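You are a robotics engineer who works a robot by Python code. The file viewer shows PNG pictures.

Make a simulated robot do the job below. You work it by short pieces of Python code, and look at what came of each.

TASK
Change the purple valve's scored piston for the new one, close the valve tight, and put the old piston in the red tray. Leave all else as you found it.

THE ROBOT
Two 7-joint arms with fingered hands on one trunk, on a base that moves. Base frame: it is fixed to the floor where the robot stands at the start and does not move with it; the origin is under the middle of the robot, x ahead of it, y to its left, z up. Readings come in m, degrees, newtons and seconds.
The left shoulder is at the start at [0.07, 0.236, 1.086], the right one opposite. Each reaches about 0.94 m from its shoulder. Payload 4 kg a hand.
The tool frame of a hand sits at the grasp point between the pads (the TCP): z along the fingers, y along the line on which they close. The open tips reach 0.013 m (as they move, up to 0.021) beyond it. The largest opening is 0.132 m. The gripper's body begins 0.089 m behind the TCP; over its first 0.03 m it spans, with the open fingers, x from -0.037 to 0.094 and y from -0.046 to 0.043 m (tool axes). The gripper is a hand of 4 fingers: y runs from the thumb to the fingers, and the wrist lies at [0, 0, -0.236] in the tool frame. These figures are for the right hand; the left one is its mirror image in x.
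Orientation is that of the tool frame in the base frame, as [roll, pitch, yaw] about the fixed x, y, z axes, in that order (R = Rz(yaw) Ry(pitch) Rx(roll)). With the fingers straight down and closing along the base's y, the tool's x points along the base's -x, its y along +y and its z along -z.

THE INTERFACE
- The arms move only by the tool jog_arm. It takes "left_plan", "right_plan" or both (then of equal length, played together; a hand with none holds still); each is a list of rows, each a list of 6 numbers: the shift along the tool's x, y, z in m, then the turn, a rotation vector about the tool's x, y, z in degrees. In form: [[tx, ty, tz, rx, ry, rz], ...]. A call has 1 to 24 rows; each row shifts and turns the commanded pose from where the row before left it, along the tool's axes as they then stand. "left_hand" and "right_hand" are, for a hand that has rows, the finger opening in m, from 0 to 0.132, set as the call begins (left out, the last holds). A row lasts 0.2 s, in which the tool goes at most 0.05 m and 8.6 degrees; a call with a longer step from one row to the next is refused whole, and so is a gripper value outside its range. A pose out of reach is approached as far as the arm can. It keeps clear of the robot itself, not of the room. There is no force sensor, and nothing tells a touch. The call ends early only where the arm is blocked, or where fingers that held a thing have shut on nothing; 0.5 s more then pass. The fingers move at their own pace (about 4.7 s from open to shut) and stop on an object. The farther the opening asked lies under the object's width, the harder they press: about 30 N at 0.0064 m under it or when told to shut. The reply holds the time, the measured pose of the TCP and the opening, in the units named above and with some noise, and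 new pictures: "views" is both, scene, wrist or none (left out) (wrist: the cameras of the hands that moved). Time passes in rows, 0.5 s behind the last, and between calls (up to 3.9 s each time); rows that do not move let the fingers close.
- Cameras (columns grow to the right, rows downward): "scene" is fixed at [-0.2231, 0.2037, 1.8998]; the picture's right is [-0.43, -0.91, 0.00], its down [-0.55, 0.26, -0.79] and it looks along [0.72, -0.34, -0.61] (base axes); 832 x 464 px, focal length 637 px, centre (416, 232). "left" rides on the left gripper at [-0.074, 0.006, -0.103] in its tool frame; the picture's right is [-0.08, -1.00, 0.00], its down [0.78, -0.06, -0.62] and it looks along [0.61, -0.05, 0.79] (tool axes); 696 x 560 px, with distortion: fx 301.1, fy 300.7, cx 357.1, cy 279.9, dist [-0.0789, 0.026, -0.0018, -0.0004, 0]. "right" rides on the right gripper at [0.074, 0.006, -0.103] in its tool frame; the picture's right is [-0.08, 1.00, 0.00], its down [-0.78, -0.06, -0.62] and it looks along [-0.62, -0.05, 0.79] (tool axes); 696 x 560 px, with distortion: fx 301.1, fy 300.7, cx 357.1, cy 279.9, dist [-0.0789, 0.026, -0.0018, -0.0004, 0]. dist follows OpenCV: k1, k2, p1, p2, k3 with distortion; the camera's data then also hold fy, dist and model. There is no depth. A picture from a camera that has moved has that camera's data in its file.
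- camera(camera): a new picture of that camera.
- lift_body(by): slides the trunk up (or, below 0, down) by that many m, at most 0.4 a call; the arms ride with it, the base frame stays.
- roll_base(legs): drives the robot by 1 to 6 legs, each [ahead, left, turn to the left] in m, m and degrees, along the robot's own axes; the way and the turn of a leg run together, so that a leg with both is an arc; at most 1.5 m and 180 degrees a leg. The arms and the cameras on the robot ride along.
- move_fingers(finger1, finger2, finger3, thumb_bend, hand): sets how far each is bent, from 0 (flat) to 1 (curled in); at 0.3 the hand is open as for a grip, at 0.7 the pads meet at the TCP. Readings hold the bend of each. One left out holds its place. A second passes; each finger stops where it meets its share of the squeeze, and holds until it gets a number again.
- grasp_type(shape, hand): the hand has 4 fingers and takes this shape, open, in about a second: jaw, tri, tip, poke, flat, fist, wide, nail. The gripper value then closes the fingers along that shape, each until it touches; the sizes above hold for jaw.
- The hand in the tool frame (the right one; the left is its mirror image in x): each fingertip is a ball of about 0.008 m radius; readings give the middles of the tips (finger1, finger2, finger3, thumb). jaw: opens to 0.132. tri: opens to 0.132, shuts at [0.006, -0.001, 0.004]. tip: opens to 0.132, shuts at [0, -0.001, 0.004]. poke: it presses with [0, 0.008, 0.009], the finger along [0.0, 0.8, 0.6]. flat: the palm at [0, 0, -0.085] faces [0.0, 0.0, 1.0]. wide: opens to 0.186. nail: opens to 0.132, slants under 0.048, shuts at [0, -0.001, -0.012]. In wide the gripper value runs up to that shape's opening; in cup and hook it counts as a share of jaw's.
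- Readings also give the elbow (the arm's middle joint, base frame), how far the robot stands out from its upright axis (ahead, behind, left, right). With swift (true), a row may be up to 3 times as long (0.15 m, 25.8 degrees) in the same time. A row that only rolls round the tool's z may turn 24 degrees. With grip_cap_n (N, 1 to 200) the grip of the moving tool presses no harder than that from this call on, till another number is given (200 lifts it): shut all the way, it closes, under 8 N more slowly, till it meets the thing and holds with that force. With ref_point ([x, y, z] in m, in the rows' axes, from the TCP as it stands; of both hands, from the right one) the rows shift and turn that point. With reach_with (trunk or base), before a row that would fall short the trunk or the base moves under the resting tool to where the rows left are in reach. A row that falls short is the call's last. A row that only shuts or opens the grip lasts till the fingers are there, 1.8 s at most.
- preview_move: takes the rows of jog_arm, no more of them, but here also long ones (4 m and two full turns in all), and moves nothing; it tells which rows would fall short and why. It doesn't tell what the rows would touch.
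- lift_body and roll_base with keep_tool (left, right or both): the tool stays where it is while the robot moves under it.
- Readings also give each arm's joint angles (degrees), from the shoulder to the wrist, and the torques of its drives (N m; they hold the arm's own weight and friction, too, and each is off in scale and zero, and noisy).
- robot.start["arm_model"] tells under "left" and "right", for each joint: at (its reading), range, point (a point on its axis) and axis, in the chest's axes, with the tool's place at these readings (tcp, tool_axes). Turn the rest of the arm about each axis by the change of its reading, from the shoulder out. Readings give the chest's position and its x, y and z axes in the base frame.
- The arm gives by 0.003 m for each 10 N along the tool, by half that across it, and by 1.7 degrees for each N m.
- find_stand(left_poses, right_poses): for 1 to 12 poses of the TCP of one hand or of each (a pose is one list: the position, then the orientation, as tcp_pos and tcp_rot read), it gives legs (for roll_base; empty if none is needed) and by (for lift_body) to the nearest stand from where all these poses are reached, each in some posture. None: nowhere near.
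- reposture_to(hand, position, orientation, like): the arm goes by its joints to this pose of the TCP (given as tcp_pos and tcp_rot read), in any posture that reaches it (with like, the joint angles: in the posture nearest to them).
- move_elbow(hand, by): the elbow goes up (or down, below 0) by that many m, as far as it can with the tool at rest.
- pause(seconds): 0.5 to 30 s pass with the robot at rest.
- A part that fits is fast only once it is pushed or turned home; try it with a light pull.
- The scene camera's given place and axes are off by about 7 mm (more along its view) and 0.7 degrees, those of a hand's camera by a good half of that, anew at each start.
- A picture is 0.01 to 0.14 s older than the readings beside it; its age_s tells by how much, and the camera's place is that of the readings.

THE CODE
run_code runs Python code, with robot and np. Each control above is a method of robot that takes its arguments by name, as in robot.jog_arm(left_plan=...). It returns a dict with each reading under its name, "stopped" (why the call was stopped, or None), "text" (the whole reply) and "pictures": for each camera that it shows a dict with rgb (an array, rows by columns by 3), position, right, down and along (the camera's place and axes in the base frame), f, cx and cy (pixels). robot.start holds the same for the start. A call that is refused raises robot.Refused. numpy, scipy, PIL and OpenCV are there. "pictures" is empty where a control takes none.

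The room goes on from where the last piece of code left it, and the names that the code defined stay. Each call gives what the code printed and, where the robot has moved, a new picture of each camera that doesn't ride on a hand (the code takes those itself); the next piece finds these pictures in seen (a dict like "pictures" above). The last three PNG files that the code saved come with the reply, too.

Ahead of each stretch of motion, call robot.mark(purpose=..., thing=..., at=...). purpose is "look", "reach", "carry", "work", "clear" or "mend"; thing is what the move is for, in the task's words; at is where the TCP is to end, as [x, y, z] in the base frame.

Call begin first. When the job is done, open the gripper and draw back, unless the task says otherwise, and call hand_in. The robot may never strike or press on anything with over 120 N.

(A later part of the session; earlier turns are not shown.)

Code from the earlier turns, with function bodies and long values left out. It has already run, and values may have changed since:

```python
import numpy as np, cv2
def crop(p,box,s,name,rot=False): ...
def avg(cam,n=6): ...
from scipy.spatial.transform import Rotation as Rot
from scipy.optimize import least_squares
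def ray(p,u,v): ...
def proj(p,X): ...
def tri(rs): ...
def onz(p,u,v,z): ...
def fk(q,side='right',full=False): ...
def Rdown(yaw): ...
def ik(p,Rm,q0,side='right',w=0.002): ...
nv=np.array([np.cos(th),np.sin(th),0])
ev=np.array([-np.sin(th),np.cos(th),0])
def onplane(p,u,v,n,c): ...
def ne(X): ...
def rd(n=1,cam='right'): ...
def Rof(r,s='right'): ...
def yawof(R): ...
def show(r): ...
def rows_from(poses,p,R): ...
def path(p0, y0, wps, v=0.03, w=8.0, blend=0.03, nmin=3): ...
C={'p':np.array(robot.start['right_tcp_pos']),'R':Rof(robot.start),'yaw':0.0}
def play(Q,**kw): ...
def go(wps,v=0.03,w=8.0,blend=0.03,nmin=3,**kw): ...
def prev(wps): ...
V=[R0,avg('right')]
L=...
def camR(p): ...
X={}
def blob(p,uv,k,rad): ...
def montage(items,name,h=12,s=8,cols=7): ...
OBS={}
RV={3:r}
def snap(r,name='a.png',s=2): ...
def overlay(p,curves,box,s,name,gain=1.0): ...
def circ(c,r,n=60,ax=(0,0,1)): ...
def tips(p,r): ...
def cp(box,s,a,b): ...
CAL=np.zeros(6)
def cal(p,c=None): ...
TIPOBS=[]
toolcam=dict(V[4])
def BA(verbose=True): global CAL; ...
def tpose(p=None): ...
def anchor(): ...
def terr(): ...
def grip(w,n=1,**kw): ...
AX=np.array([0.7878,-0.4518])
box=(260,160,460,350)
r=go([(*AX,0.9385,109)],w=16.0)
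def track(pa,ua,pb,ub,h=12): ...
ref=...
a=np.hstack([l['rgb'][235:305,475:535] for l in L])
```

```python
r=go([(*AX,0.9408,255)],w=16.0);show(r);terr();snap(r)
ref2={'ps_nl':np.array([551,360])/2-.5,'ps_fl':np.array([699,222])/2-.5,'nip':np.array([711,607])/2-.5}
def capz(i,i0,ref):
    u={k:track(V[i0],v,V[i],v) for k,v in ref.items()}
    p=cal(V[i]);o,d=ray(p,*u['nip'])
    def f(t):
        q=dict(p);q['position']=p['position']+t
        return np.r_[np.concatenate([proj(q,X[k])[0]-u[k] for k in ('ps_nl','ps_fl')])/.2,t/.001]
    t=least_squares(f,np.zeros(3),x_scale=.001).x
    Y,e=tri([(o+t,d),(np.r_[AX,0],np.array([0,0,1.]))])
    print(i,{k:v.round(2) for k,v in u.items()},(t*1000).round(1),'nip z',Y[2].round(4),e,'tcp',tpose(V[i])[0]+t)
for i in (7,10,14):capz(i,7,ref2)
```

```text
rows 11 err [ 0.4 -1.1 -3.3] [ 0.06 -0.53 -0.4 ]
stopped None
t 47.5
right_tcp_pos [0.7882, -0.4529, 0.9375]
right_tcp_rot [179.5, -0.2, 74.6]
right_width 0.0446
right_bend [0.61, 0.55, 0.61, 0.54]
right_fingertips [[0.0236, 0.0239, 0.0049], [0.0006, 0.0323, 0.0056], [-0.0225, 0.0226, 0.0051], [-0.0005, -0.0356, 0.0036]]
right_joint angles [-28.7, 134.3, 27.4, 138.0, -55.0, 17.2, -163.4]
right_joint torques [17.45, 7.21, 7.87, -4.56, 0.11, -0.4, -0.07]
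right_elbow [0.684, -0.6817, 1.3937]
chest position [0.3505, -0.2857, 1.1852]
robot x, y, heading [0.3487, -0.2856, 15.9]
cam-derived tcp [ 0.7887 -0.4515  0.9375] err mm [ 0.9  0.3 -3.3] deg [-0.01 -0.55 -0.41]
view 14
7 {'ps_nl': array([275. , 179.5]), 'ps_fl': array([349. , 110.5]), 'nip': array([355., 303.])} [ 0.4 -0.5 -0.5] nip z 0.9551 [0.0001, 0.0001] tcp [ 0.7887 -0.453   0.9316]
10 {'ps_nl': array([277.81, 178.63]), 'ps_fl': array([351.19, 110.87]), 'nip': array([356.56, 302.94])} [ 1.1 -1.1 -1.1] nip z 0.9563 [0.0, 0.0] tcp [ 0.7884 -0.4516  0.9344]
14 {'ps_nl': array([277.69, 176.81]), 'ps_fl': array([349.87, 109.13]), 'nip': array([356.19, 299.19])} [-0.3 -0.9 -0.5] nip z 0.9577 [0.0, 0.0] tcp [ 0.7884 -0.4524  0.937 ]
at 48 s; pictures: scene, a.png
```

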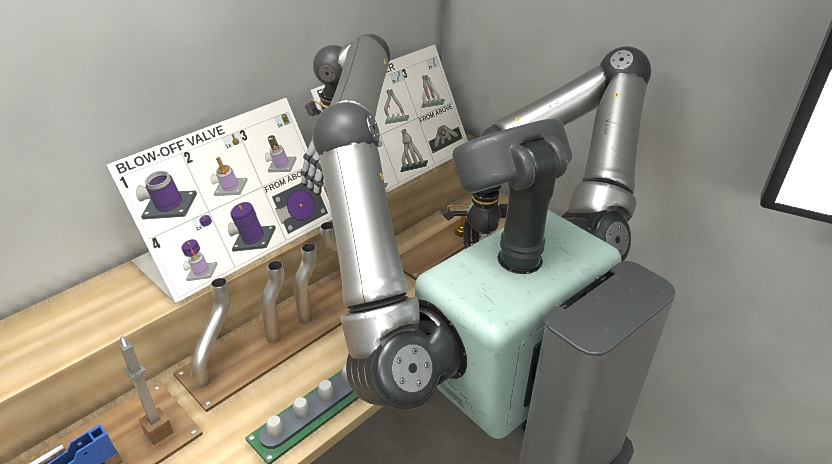

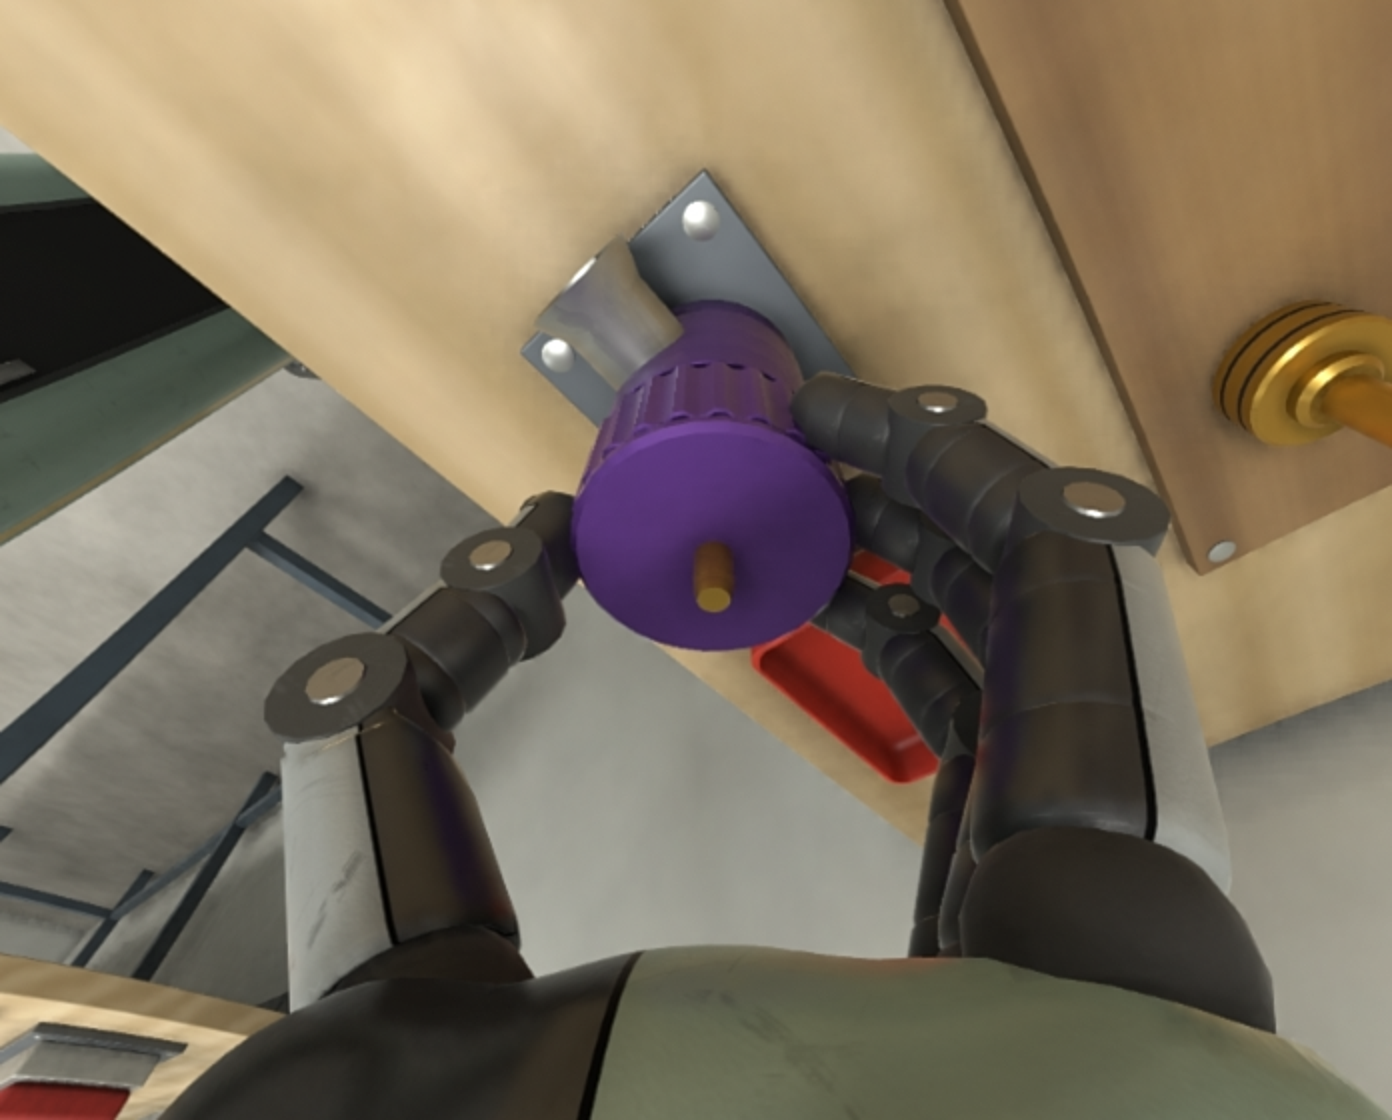

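```python
def keep(r):V.append(avg('right',4));RV[len(V)-1]=r;return len(V)-1
r=grip(0.074)
r=go([(*AX,0.9335,-75)],w=23.0);capz(keep(r),5,ref)
r=grip(0.0);capz(keep(r),5,ref)
r=go([(*AX,0.9385,255)],w=18.0);show(r);terr();snap(r);capz(len(V)-1,7,ref2)
```

```text
rows 16 err [ 0.5 -0.3  1. ] [ 0.12 -0.07 -0.4 ]
15 {'ps_nl': array([293.69, 139.88]), 'ps_fl': array([396.56, 119.81]), 'nip': array([356.75, 304.87]), 'horn': array([325.12, 175.19])} [ 0.1 -0.8 -0.7] nip z 0.9577 [0.0, 0.0] tcp [ 0.7882 -0.452   0.9341]
16 {'ps_nl': array([294.38, 140.44]), 'ps_fl': array([397.44, 120.69]), 'nip': array([357.69, 306.12]), 'horn': array([325.75, 175.69])} [ 0.4 -0.7 -0.5] nip z 0.9575 [0.0001, 0.0001] tcp [ 0.7879 -0.4517  0.9336]
rows 20 err [0.1 0.4 1.4] [ 0.04 -0.22 -0.2 ]
stopped None
t 59.5
right_tcp_pos [0.7879, -0.4514, 0.9399]
right_tcp_rot [179.8, -0.1, 74.8]
right_width 0.0447
right_bend [0.6, 0.55, 0.6, 0.54]
right_fingertips [[0.023, 0.024, 0.0049], [0.0001, 0.0322, 0.0048], [-0.0231, 0.0235, 0.0055], [-0.0003, -0.0349, 0.0027]]
right_joint angles [-28.6, 134.5, 27.4, 137.7, -54.9, 17.8, -163.7]
right_joint torques [12.19, 6.44, 5.36, -2.15, 0.2, -0.1, -0.11]
right_elbow [0.6812, -0.6847, 1.3969]
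chest position [0.3499, -0.2858, 1.1854]
robot x, y, heading [0.3487, -0.2855, 15.9]
cam-derived tcp [ 0.7879 -0.4521  0.9397] err mm [ 0.1 -0.3  1.2] deg [-0.01 -0.1  -0.25]
view 17
17 {'ps_nl': array([280.31, 174.87]), 'ps_fl': array([352.44, 108.19]), 'nip': array([358.25, 306.25])} [-0.  -0.2 -0.7] nip z 0.9634 [0.0002, 0.0002] tcp [ 0.7879 -0.4522  0.939 ]
at 59 s; pictures: scene, a.png
```

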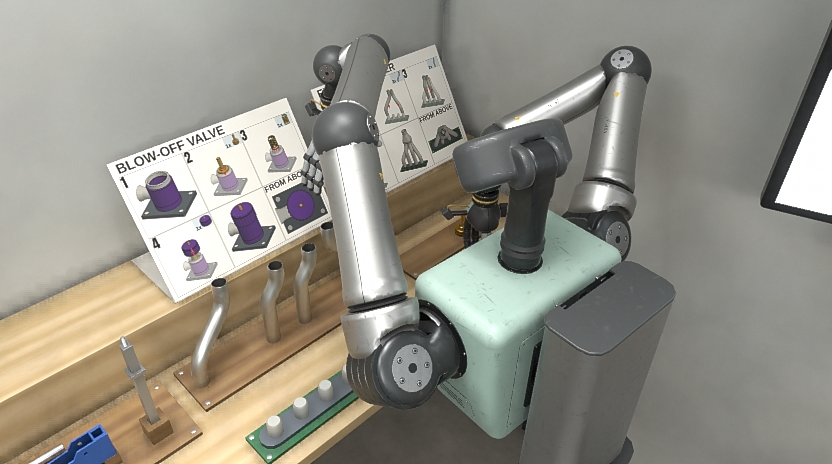

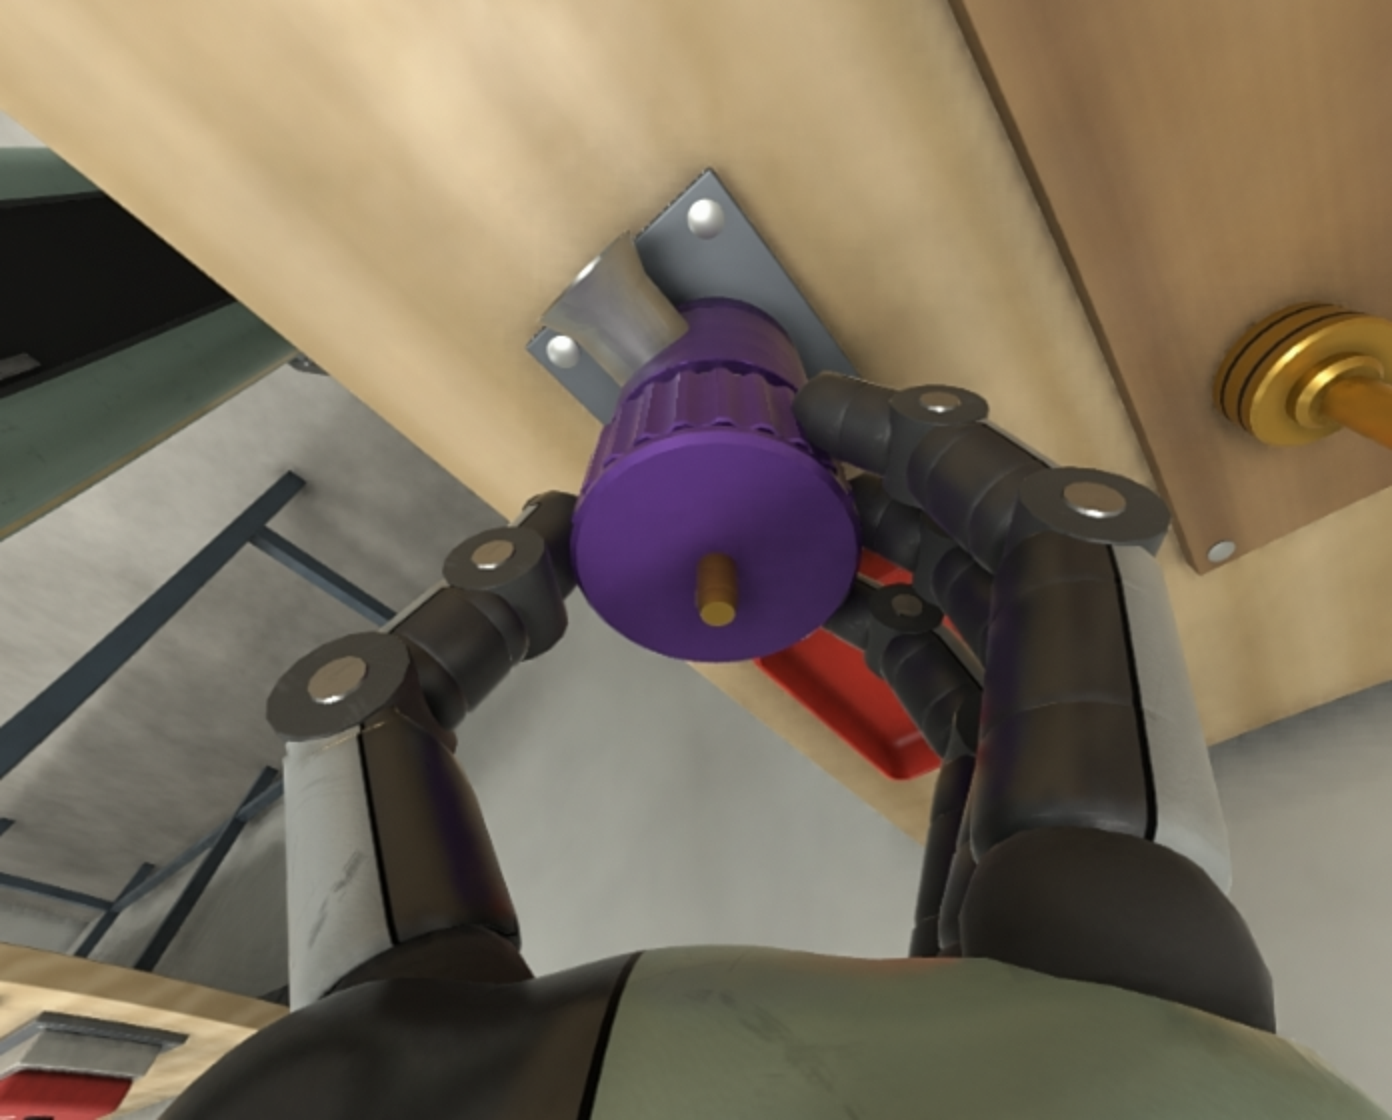

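```python
def W(n,e):return (n*nv+e*ev)[:2]
CH=np.array([0.3498,-0.2858,1.1855]);RH=Rot.from_euler('z',15.85,degrees=True).as_matrix()
print({k:ne(X[k]) for k in X})
ql=np.array(r['left_joint angles']);print('left pts',(RH@fk(ql,'left',True)[2].T).T+CH)
qc=np.array(r['right_joint angles'])
for n_,e_,z in [(.746,-.63,.876),(.746,-.63,.98),(.746,-.66,.876),(.746,-.66,.98),(.746,-.71,.98),(.6,-.555,.87),(.6,-.555,1.0),(.746,-.79,.91),(.6,-.84,.91)]:
    q,er=ik(RH.T@(np.r_[W(n_,e_),z]-CH),RH.T@Rdown(109),np.r_[qc[:6],0]);pp=(RH@fk(q,full=True)[2].T).T+CH
    print(n_,e_,z,q.round(0),round(er,3),'fore',pp[4].round(3),'elb',ne(pp[3]).round(2))
prev([(*AX,1.0,255),(*W(.746,-.63),.96,109),(*W(.746,-.63),.876,109)])
prev([(*AX,1.0,255),(*W(.6,-.555),.98,260),(*W(.6,-.555),.868,265)])
```

```text
{'ps_nr': array([ 0.5687, -0.7238,  0.8573]), 'ps_nl': array([ 0.5675, -0.6454,  0.8573]), 'b_nr': array([ 0.7154, -0.8633,  0.8588]), 'b_fr': array([ 0.7857, -0.8621,  0.8588]), 'b_nl': array([ 0.7108, -0.5828,  0.8588]), 'b_fl': array([ 0.7811, -0.5815,  0.8588]), 'nip_top': array([ 0.5974, -0.6841,  0.953 ]), 'pis_top': array([ 0.7445, -0.7903,  0.9221]), 'ps_fr': array([ 0.6268, -0.7229,  0.8573]), 'ps_fl': array([ 0.6257, -0.6445,  0.8573]), 'pc_nl': array([ 0.5593, -0.6376,  0.8562])}
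left pts [[ 0.3694 -0.1094  1.1856]
 [ 0.3494 -0.0389  1.1855]
 [ 0.4174 -0.0425  1.2643]
 [ 0.595  -0.0698  1.4313]
 [ 0.8404 -0.2075  1.4475]
 [ 0.8857 -0.1507  1.418 ]
 [ 0.8859 -0.1507  1.363 ]]
0.746 -0.63 0.876 [-61. 147.  47. 105. -59.  17. -25.] 0.0 fore [ 0.888 -0.35   1.187] elb [ 0.56 -0.81  1.32]
0.746 -0.63 0.98 [-49. 147.  49. 106. -66.  28. -27.] 0.0 fore [ 0.874 -0.347  1.285] elb [ 0.52 -0.8   1.37]
0.746 -0.66 0.876 [-58. 145.  42. 105. -57.  18. -29.] 0.0 fore [ 0.897 -0.377  1.187] elb [ 0.54 -0.82  1.32]
0.746 -0.66 0.98 [-46. 145.  44. 105. -63.  29. -30.] 0.0 fore [ 0.883 -0.373  1.285] elb [ 0.51 -0.81  1.38]
0.746 -0.71 0.98 [-43. 142.  37. 104. -63.  30. -37.] 0.0 fore [ 0.9   -0.416  1.284] elb [ 0.49 -0.83  1.38]
0.6 -0.555 0.87 [-62. 147.  56. 134. -62.   5.   2.] 0.001 fore [ 0.742 -0.332  1.184] elb [ 0.56 -0.8   1.31]
0.6 -0.555 1.0 [-40. 145.  59. 135. -61.  29.   3.] 0.0 fore [ 0.714 -0.343  1.305] elb [ 0.48 -0.81  1.41]
0.746 -0.79 0.91 [-47. 136.  28.  99. -57.  25. -46.] 0.0 fore [ 0.934 -0.488  1.218] elb [ 0.49 -0.86  1.34]
0.6 -0.84 0.91 [-17. 122.   0. 123. -58.  16. -50.] 0.0 fore [ 0.822 -0.587  1.222] elb [ 0.36 -0.92  1.36]
every row is in reach
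right fingertips at the last pose, as now bent (base frame): [[0.897, -0.382, 0.873], [0.881, -0.363, 0.873], [0.882, -0.338, 0.873], [0.945, -0.341, 0.875]]
every row is in reach
right fingertips at the last pose, as now bent (base frame): [[0.776, -0.307, 0.864], [0.783, -0.331, 0.864], [0.772, -0.353, 0.864], [0.715, -0.325, 0.866]]
at 59 s; pictures: scene
```

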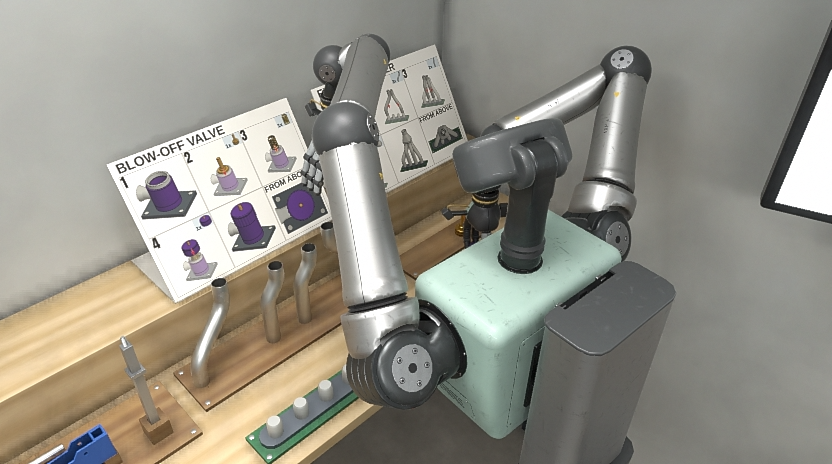

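```python
CAPXY=W(.746,-.63)
robot.mark(purpose='carry',thing="purple valve's cap",at=[*CAPXY,0.876])
r=go([(*AX,1.005,255)],v=0.012);show(r);terr();snap(r)
L.append(avg('left'));crop(L[-1],(450,210,600,350),6,'b.png')
```

```text
rows 8 err [0.3 0.1 0.5] [-0.05 -0.19 -0.3 ]
stopped None
t 61.5
right_tcp_pos [0.7881, -0.4517, 1.0055]
right_tcp_rot [179.8, 0.0, 74.7]
right_width 0.0447
right_bend [0.61, 0.55, 0.6, 0.54]
right_fingertips [[0.023, 0.023, 0.0046], [0.0001, 0.0322, 0.0048], [-0.0231, 0.0235, 0.0055], [-0.0003, -0.0349, 0.0027]]
right_joint angles [-18.0, 134.6, 29.4, 136.6, -59.1, 29.8, -164.7]
right_joint torques [10.78, 7.49, 5.5, -3.2, 0.18, -0.08, 0.0]
right_elbow [0.6456, -0.6884, 1.4195]
chest position [0.3497, -0.2858, 1.1854]
robot x, y, heading [0.3487, -0.2855, 15.9]
cam-derived tcp [ 0.7871 -0.4519  1.0063] err mm [-0.7 -0.1  1.3] deg [ 0.   -0.31 -0.5 ]
view 18
at 62 s; pictures: scene, a.png, b.png
```

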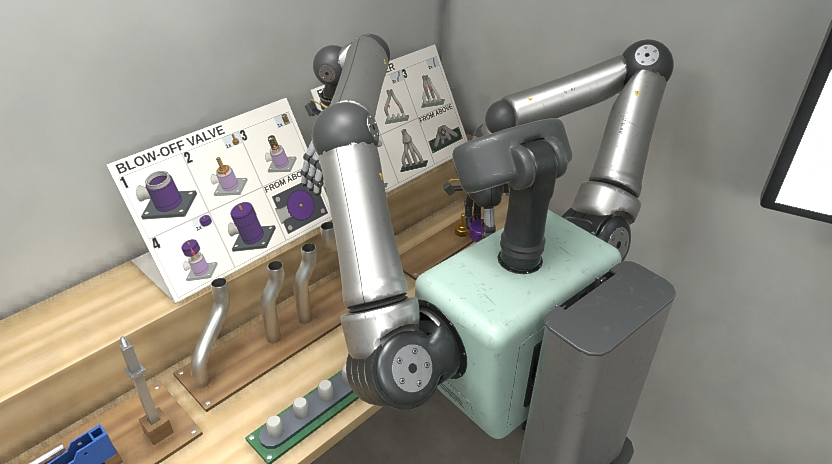

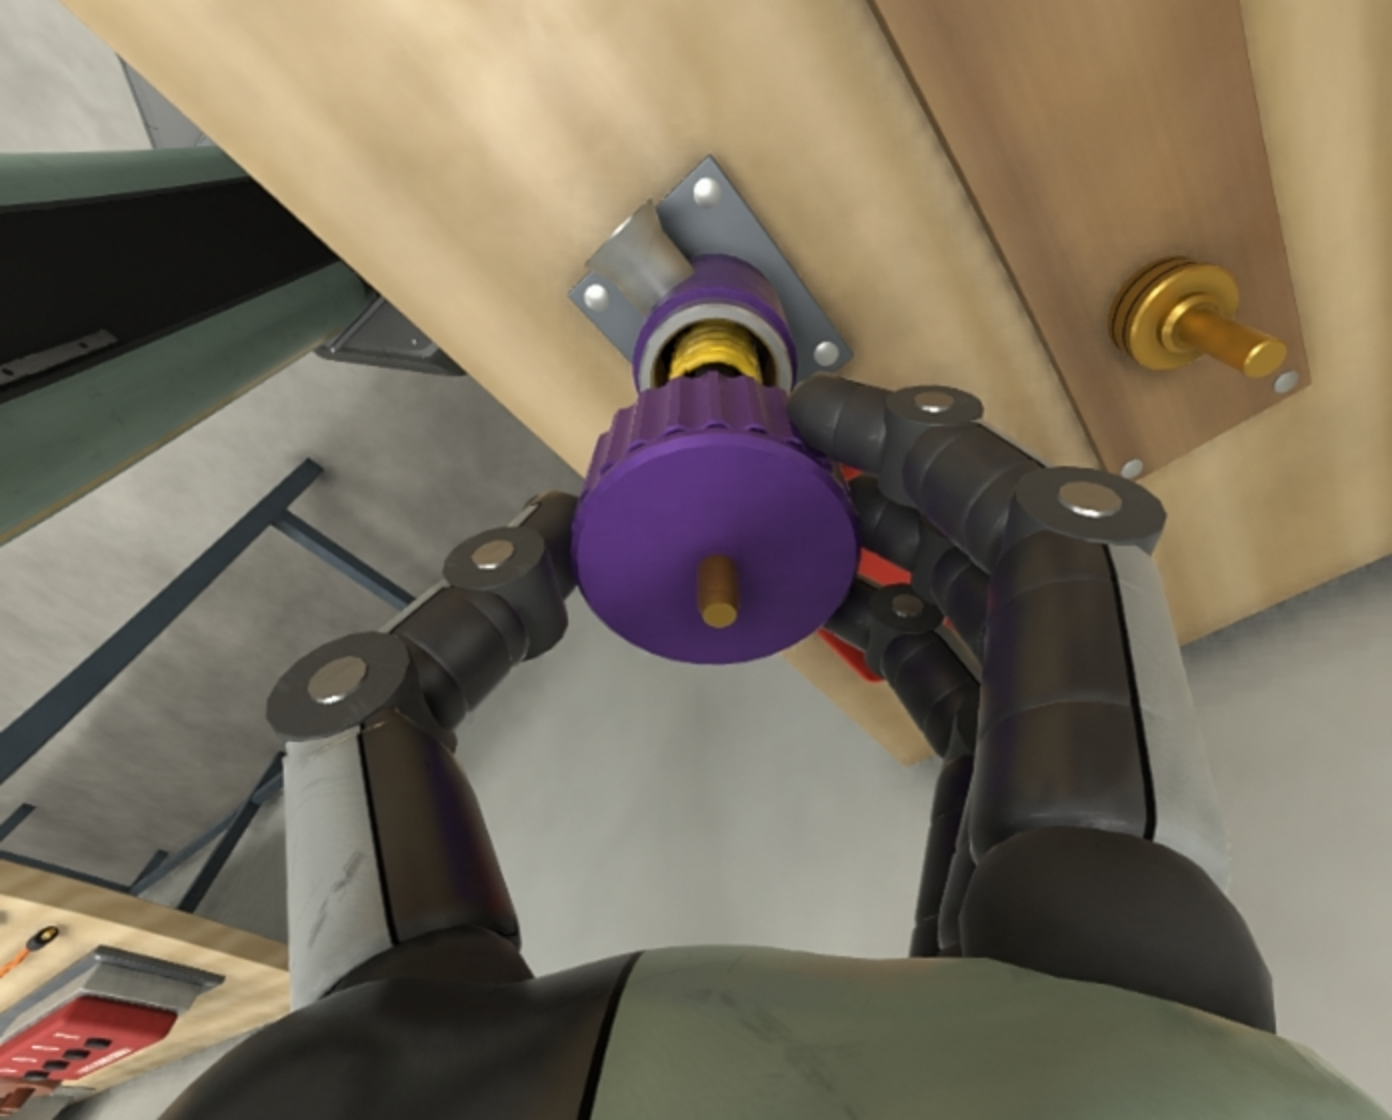

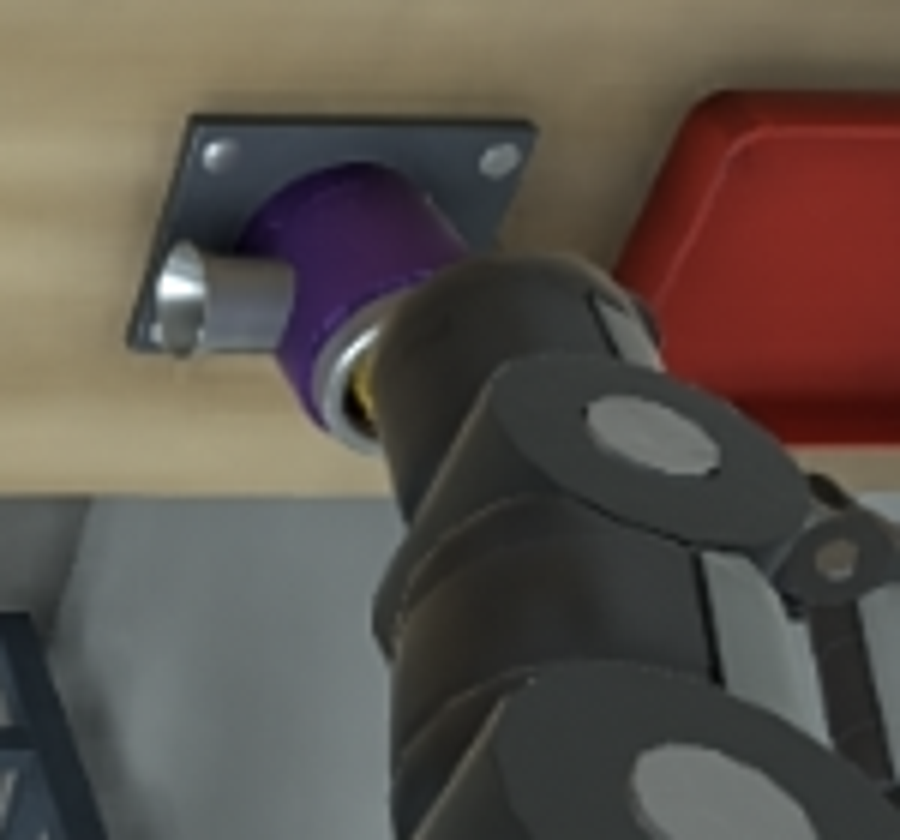

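```python
def add(i,d):
    for k,(a,b) in d.items():
        OBS[i,k]=np.array([a,b])/2-.5
        if k not in X:X[k]=onz(cal(V[i]),*OBS[i,k],.857)
add(18,{'ps_fl':(706,192),'ps_nl':(596,297),'ps_fr':(826,353),'b_nr':(1132,468),'b_fr':(1286,381),'pis_top':(1265,358),'bc_fr':(1309,384)})
add(3,{'bc_fr':(567,638),'bc_nr':(528,541)})
add(17,{'b_nr':(1221,551),'bc_nr':(1205,573),'ps_fl':(705,218),'ps_nl':(562,351)})
add(13,{'ps_fr':(599,268),'ps_nr':(805,247)})
add(6,{'ps_nr':(569,305),'ps_nl':(846,292)})
add(5,{'ps_nl':(582,283),'ps_fl':(792,242)})
DV={}
def cv_(i,c=None,d=None):
    q=cal(V[i],c);d=DV.get(i,np.zeros(6)) if d is None else d
    q['position']=q['position']+d[:3];R=Rot.from_rotvec(d[3:]).as_matrix()
    for k in('right','down','along'):q[k]=R@q[k]
    return q
def BA():
    global CAL
    ks=sorted({k for _,k in OBS});vs=sorted({i for i,_ in OBS});o=6+3*len(ks)
    def f(x):
        c=x[:6];Y={k:x[6+3*j:9+3*j] for j,k in enumerate(ks)};D=x[o:].reshape(-1,6);cs={i:cv_(i,c,D[j]) for j,i in enumerate(vs)}
        res=[(proj(cs[i],Y[k])[0]-uv)/(0.35 if i>=3 else 0.6) for (i,k),uv in OBS.items()]
        res+=[(proj(cal(toolcam,c),t)[0]-uv)/2.5 for t,uv in TIPOBS]
        res+=[c[:3]/.003,c[3:]/np.radians(.35),(D[:,:3]/.0006).ravel(),(D[:,3:]/np.radians(.06)).ravel()]
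        for g in ['ps','b_','bc']:
            z=np.array([Y[k][2] for k in ks if k[:2]==g]);res.append((z-z.mean())/.0001)
        res.append((Y['ps_nr']+Y['ps_fl']-Y['ps_nl']-Y['ps_fr'])/.0002)
        res.append((Y['b_nr']+Y['b_fl']-Y['b_nl']-Y['b_fr'])/.0002)
        return np.concatenate(res)
    s=least_squares(f,np.r_[CAL,np.concatenate([X[k] for k in ks]),np.concatenate([DV.get(i,np.zeros(6)) for i in vs])],x_scale=.001,loss='soft_l1',max_nfev=25)
    CAL=s.x[:6];sd=np.sqrt(np.diag(np.linalg.pinv(s.jac.T@s.jac)))
    print('cal',CAL[:3]*1000,np.degrees(CAL[3:]),'sd',sd[:3]*1000,np.degrees(sd[3:6]),'rms',np.sqrt(np.mean(s.fun**2)))
    for j,k in enumerate(ks):X[k]=s.x[6+3*j:9+3*j];print(k,X[k],(sd[6+3*j:9+3*j]*1000).round(1))
    for j,i in enumerate(vs):DV[i]=s.x[o+6*j:o+6*j+6]
    for j,key in enumerate(OBS):
        if np.abs(s.fun[2*j:2*j+2]).max()>2:print('res',key,s.fun[2*j:2*j+2])
    print('plate centre',np.mean([X[k] for k in ks if k[:2]=='ps'],0))
BA()
p=cv_(18);t=tpose(V[18])[0]+DV[18][:3];print(t)
overlay(p,[circ(t+[0,0,dz],.029,72) for dz in (.010,-.016,-.020)],(280,120,440,340),6,'a.png',1.3)
pt=X['pis_top']
overlay(p,[circ([*pt[:2],z],rr,40) for z,rr in ((pt[2],.006),(.858,.0185),(.874,.0185))],(545,115,665,205),10,'b.png',1.2)
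```

```text
cal [-0.2562  0.4174 -0.9466] [ 0.0034 -0.0902  0.0004] sd [0.4582 0.6577 0.9537] [0.095  0.0851 0.1079] rms 0.3745751260021091
b_fl [ 0.9274 -0.2944  0.8589] [0.9 0.9 1.5]
b_fr [ 1.0234 -0.5584  0.8589] [1.1 0.8 1.5]
b_nl [ 0.8614 -0.3184  0.8589] [0.8 0.8 1.5]
b_nr [ 0.9574 -0.5824  0.8589] [0.9 0.8 1.5]
bc_fr [ 1.0352 -0.5648  0.8577] [1.3 0.9 1.6]
bc_nr [ 0.9533 -0.5937  0.8577] [1.  1.  1.6]
nip_top [ 0.7873 -0.4516  0.9533] [0.4 0.4 1.2]
pc_nl [ 0.736  -0.4199  0.8562] [0.4 0.4 1.6]
pis_top [ 0.963  -0.5037  0.9205] [1.  0.7 1.4]
ps_fl [ 0.801  -0.4047  0.8573] [0.4 0.4 1.3]
ps_fr [ 0.8278 -0.4786  0.8573] [0.4 0.4 1.3]
ps_nl [ 0.7463 -0.4247  0.8573] [0.4 0.3 1.3]
ps_nr [ 0.7732 -0.4985  0.8573] [0.3 0.4 1.3]
res (3, 'bc_nr') [-0.3807  2.33  ]
plate centre [ 0.7871 -0.4516  0.8573]
[ 0.7872 -0.4517  1.0065]
at 62 s; pictures: a.png, b.png
```

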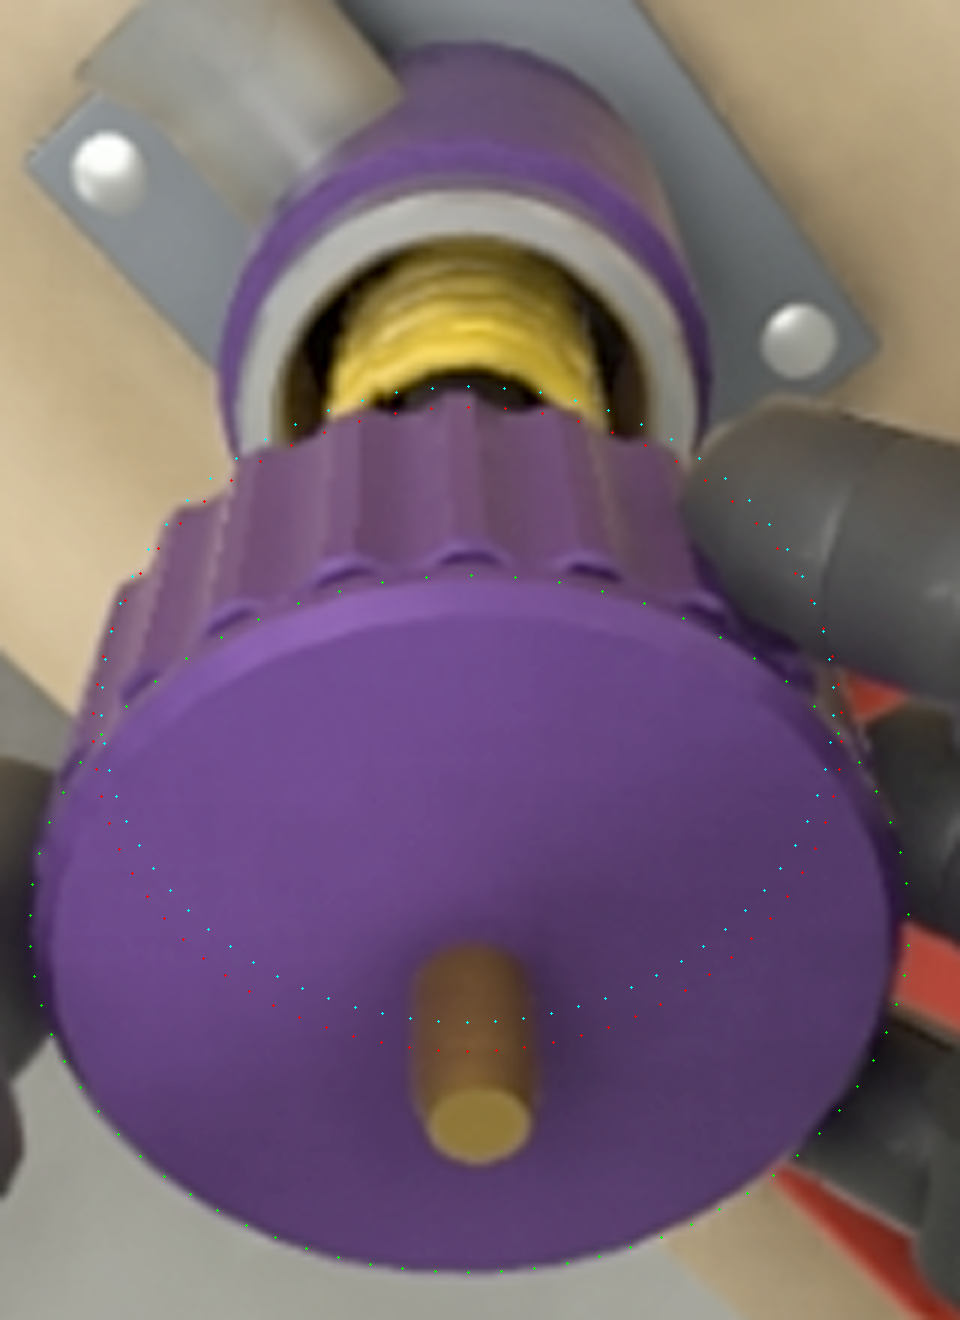

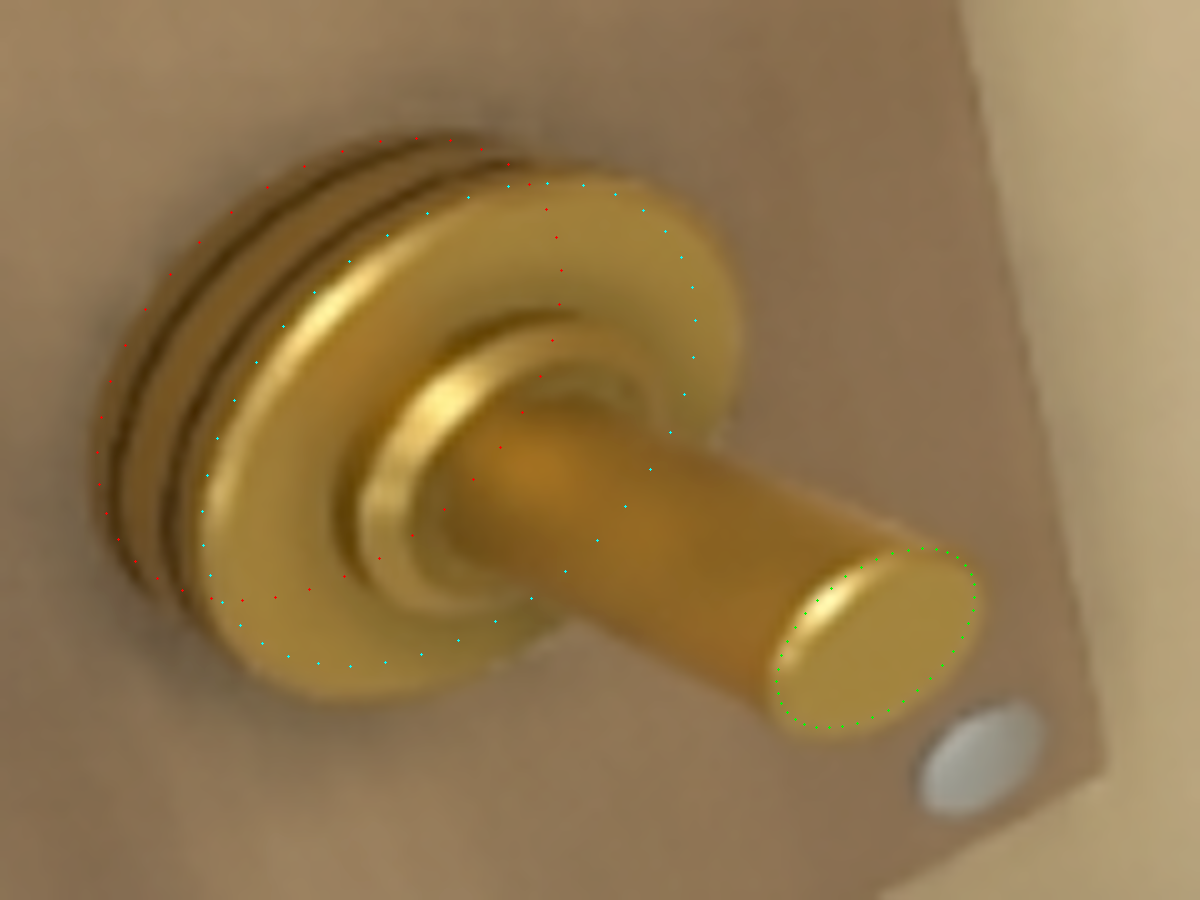

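```python
Q=np.vstack([path(C['p'],C['yaw'],[(*CAPXY,0.935,111),(*CAPXY,0.879,109)],v=0.025,w=8.4,blend=0.03),[(*CAPXY,0.8755,109),(*CAPXY,0.8735,109)]]);print(len(Q))
r=play(Q);show(r);terr();snap(r)
```

```text
23
stopped None
t 66.4
right_tcp_pos [0.9118, -0.3517, 0.8791]
right_tcp_rot [-179.6, -0.1, -71.4]
right_width 0.0449
right_bend [0.61, 0.55, 0.6, 0.54]
right_fingertips [[0.023, 0.023, 0.0046], [0.0001, 0.0322, 0.0048], [-0.0231, 0.0235, 0.0055], [-0.0003, -0.0349, 0.0027]]
right_joint angles [-60.5, 146.4, 48.2, 106.1, -60.0, 16.2, -24.8]
right_joint torques [17.66, 2.1, 5.56, -1.31, 0.05, 0.19, -0.09]
right_elbow [0.7855, -0.5832, 1.3143]
chest position [0.349, -0.2842, 1.1866]
robot x, y, heading [0.3487, -0.2855, 15.9]
cam-derived tcp [ 0.912  -0.3523  0.879 ] err mm [ 1.3 -0.1  5.5] deg [ 0.13 -0.39 -0.43]
view 19
at 66 s; pictures: scene, a.png
```

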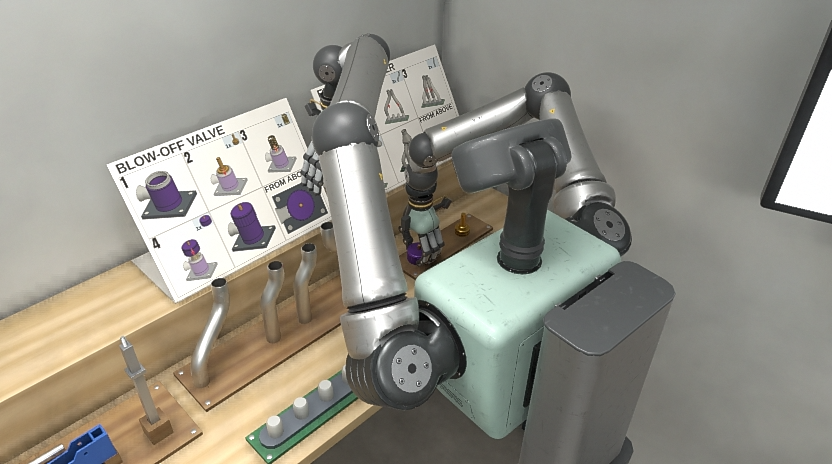

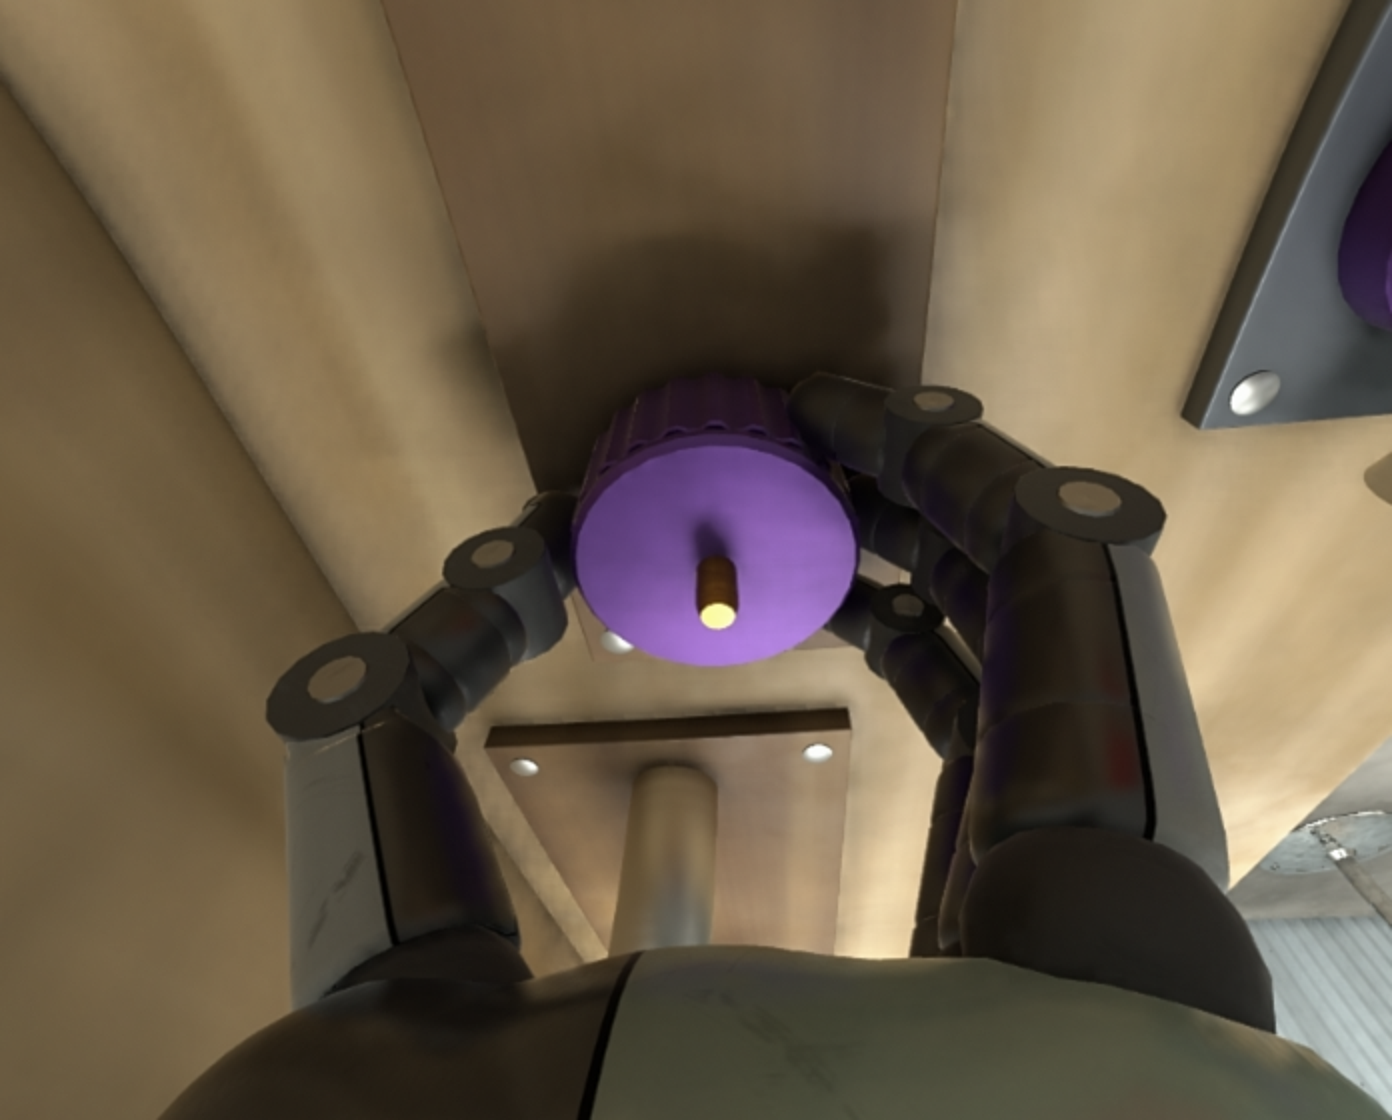

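```python
robot.mark(purpose='clear',thing="purple valve's cap",at=[*CAPXY,0.878])
r=go([(*CAPXY,0.878,109)],nmin=5,right_hand=0.074);show(r);keep(r)
robot.mark(purpose='reach',thing="valve's spring",at=[*AX,0.935])
r=go([(*CAPXY,0.975,109),(*AX,0.98,109)],v=0.03,blend=0.05)
r=robot.grasp_type(shape='tip',hand='right');show(r);terr();snap(r)
crop(V[-1],(290,110,430,270),7,'b.png')
```

```text
rows 5 err [1.5888 0.6663 3.1   ] [ 0.13 -0.38 -0.4 ]
stopped None
t 68.7
right_tcp_pos [0.9123, -0.3515, 0.8811]
right_tcp_rot [-179.6, 0.0, -71.4]
right_width 0.0743
right_bend [0.48, 0.47, 0.47, 0.47]
right_fingertips [[0.0235, 0.0457, 0.0045], [0.0004, 0.0464, 0.0055], [-0.0231, 0.0448, 0.0055], [-0.0004, -0.0465, 0.0034]]
right_joint angles [-60.2, 146.4, 48.2, 106.2, -60.1, 16.5, -24.7]
right_joint torques [20.15, 1.96, 7.0, -1.42, -0.02, 0.04, -0.01]
right_elbow [0.7852, -0.5853, 1.3187]
chest position [0.3495, -0.2844, 1.1864]
robot x, y, heading [0.3487, -0.2855, 15.9]
rows 10 err [0.6 0.9 1.9] [ 0.03 -0.41 -0.4 ]
stopped None
t 72.2
right_tcp_pos [0.7883, -0.4514, 0.982]
right_tcp_rot [-179.6, 0.0, -71.4]
right_width 0.1286
right_bend [0.05, 0.31, 0.05, 0.32]
right_fingertips [[0.0222, 0.1, -0.0091], [0.0005, 0.0732, 0.0051], [-0.0232, 0.0989, -0.0086], [0.0004, -0.0722, 0.0051]]
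right_joint angles [-31.9, 125.7, 44.0, 136.8, -71.0, 23.7, -19.3]
right_joint torques [11.8, 7.88, 6.07, -2.32, 0.03, 0.07, -0.04]
right_elbow [0.6801, -0.7156, 1.3624]
chest position [0.3492, -0.2862, 1.186]
robot x, y, heading [0.3487, -0.2855, 15.9]
cam-derived tcp [ 0.7884 -0.4499  0.9818] err mm [0.6 1.9 1.8] deg [ 0.11 -0.31 -0.44]
view 21
at 72 s; pictures: scene, a.png, b.png
```

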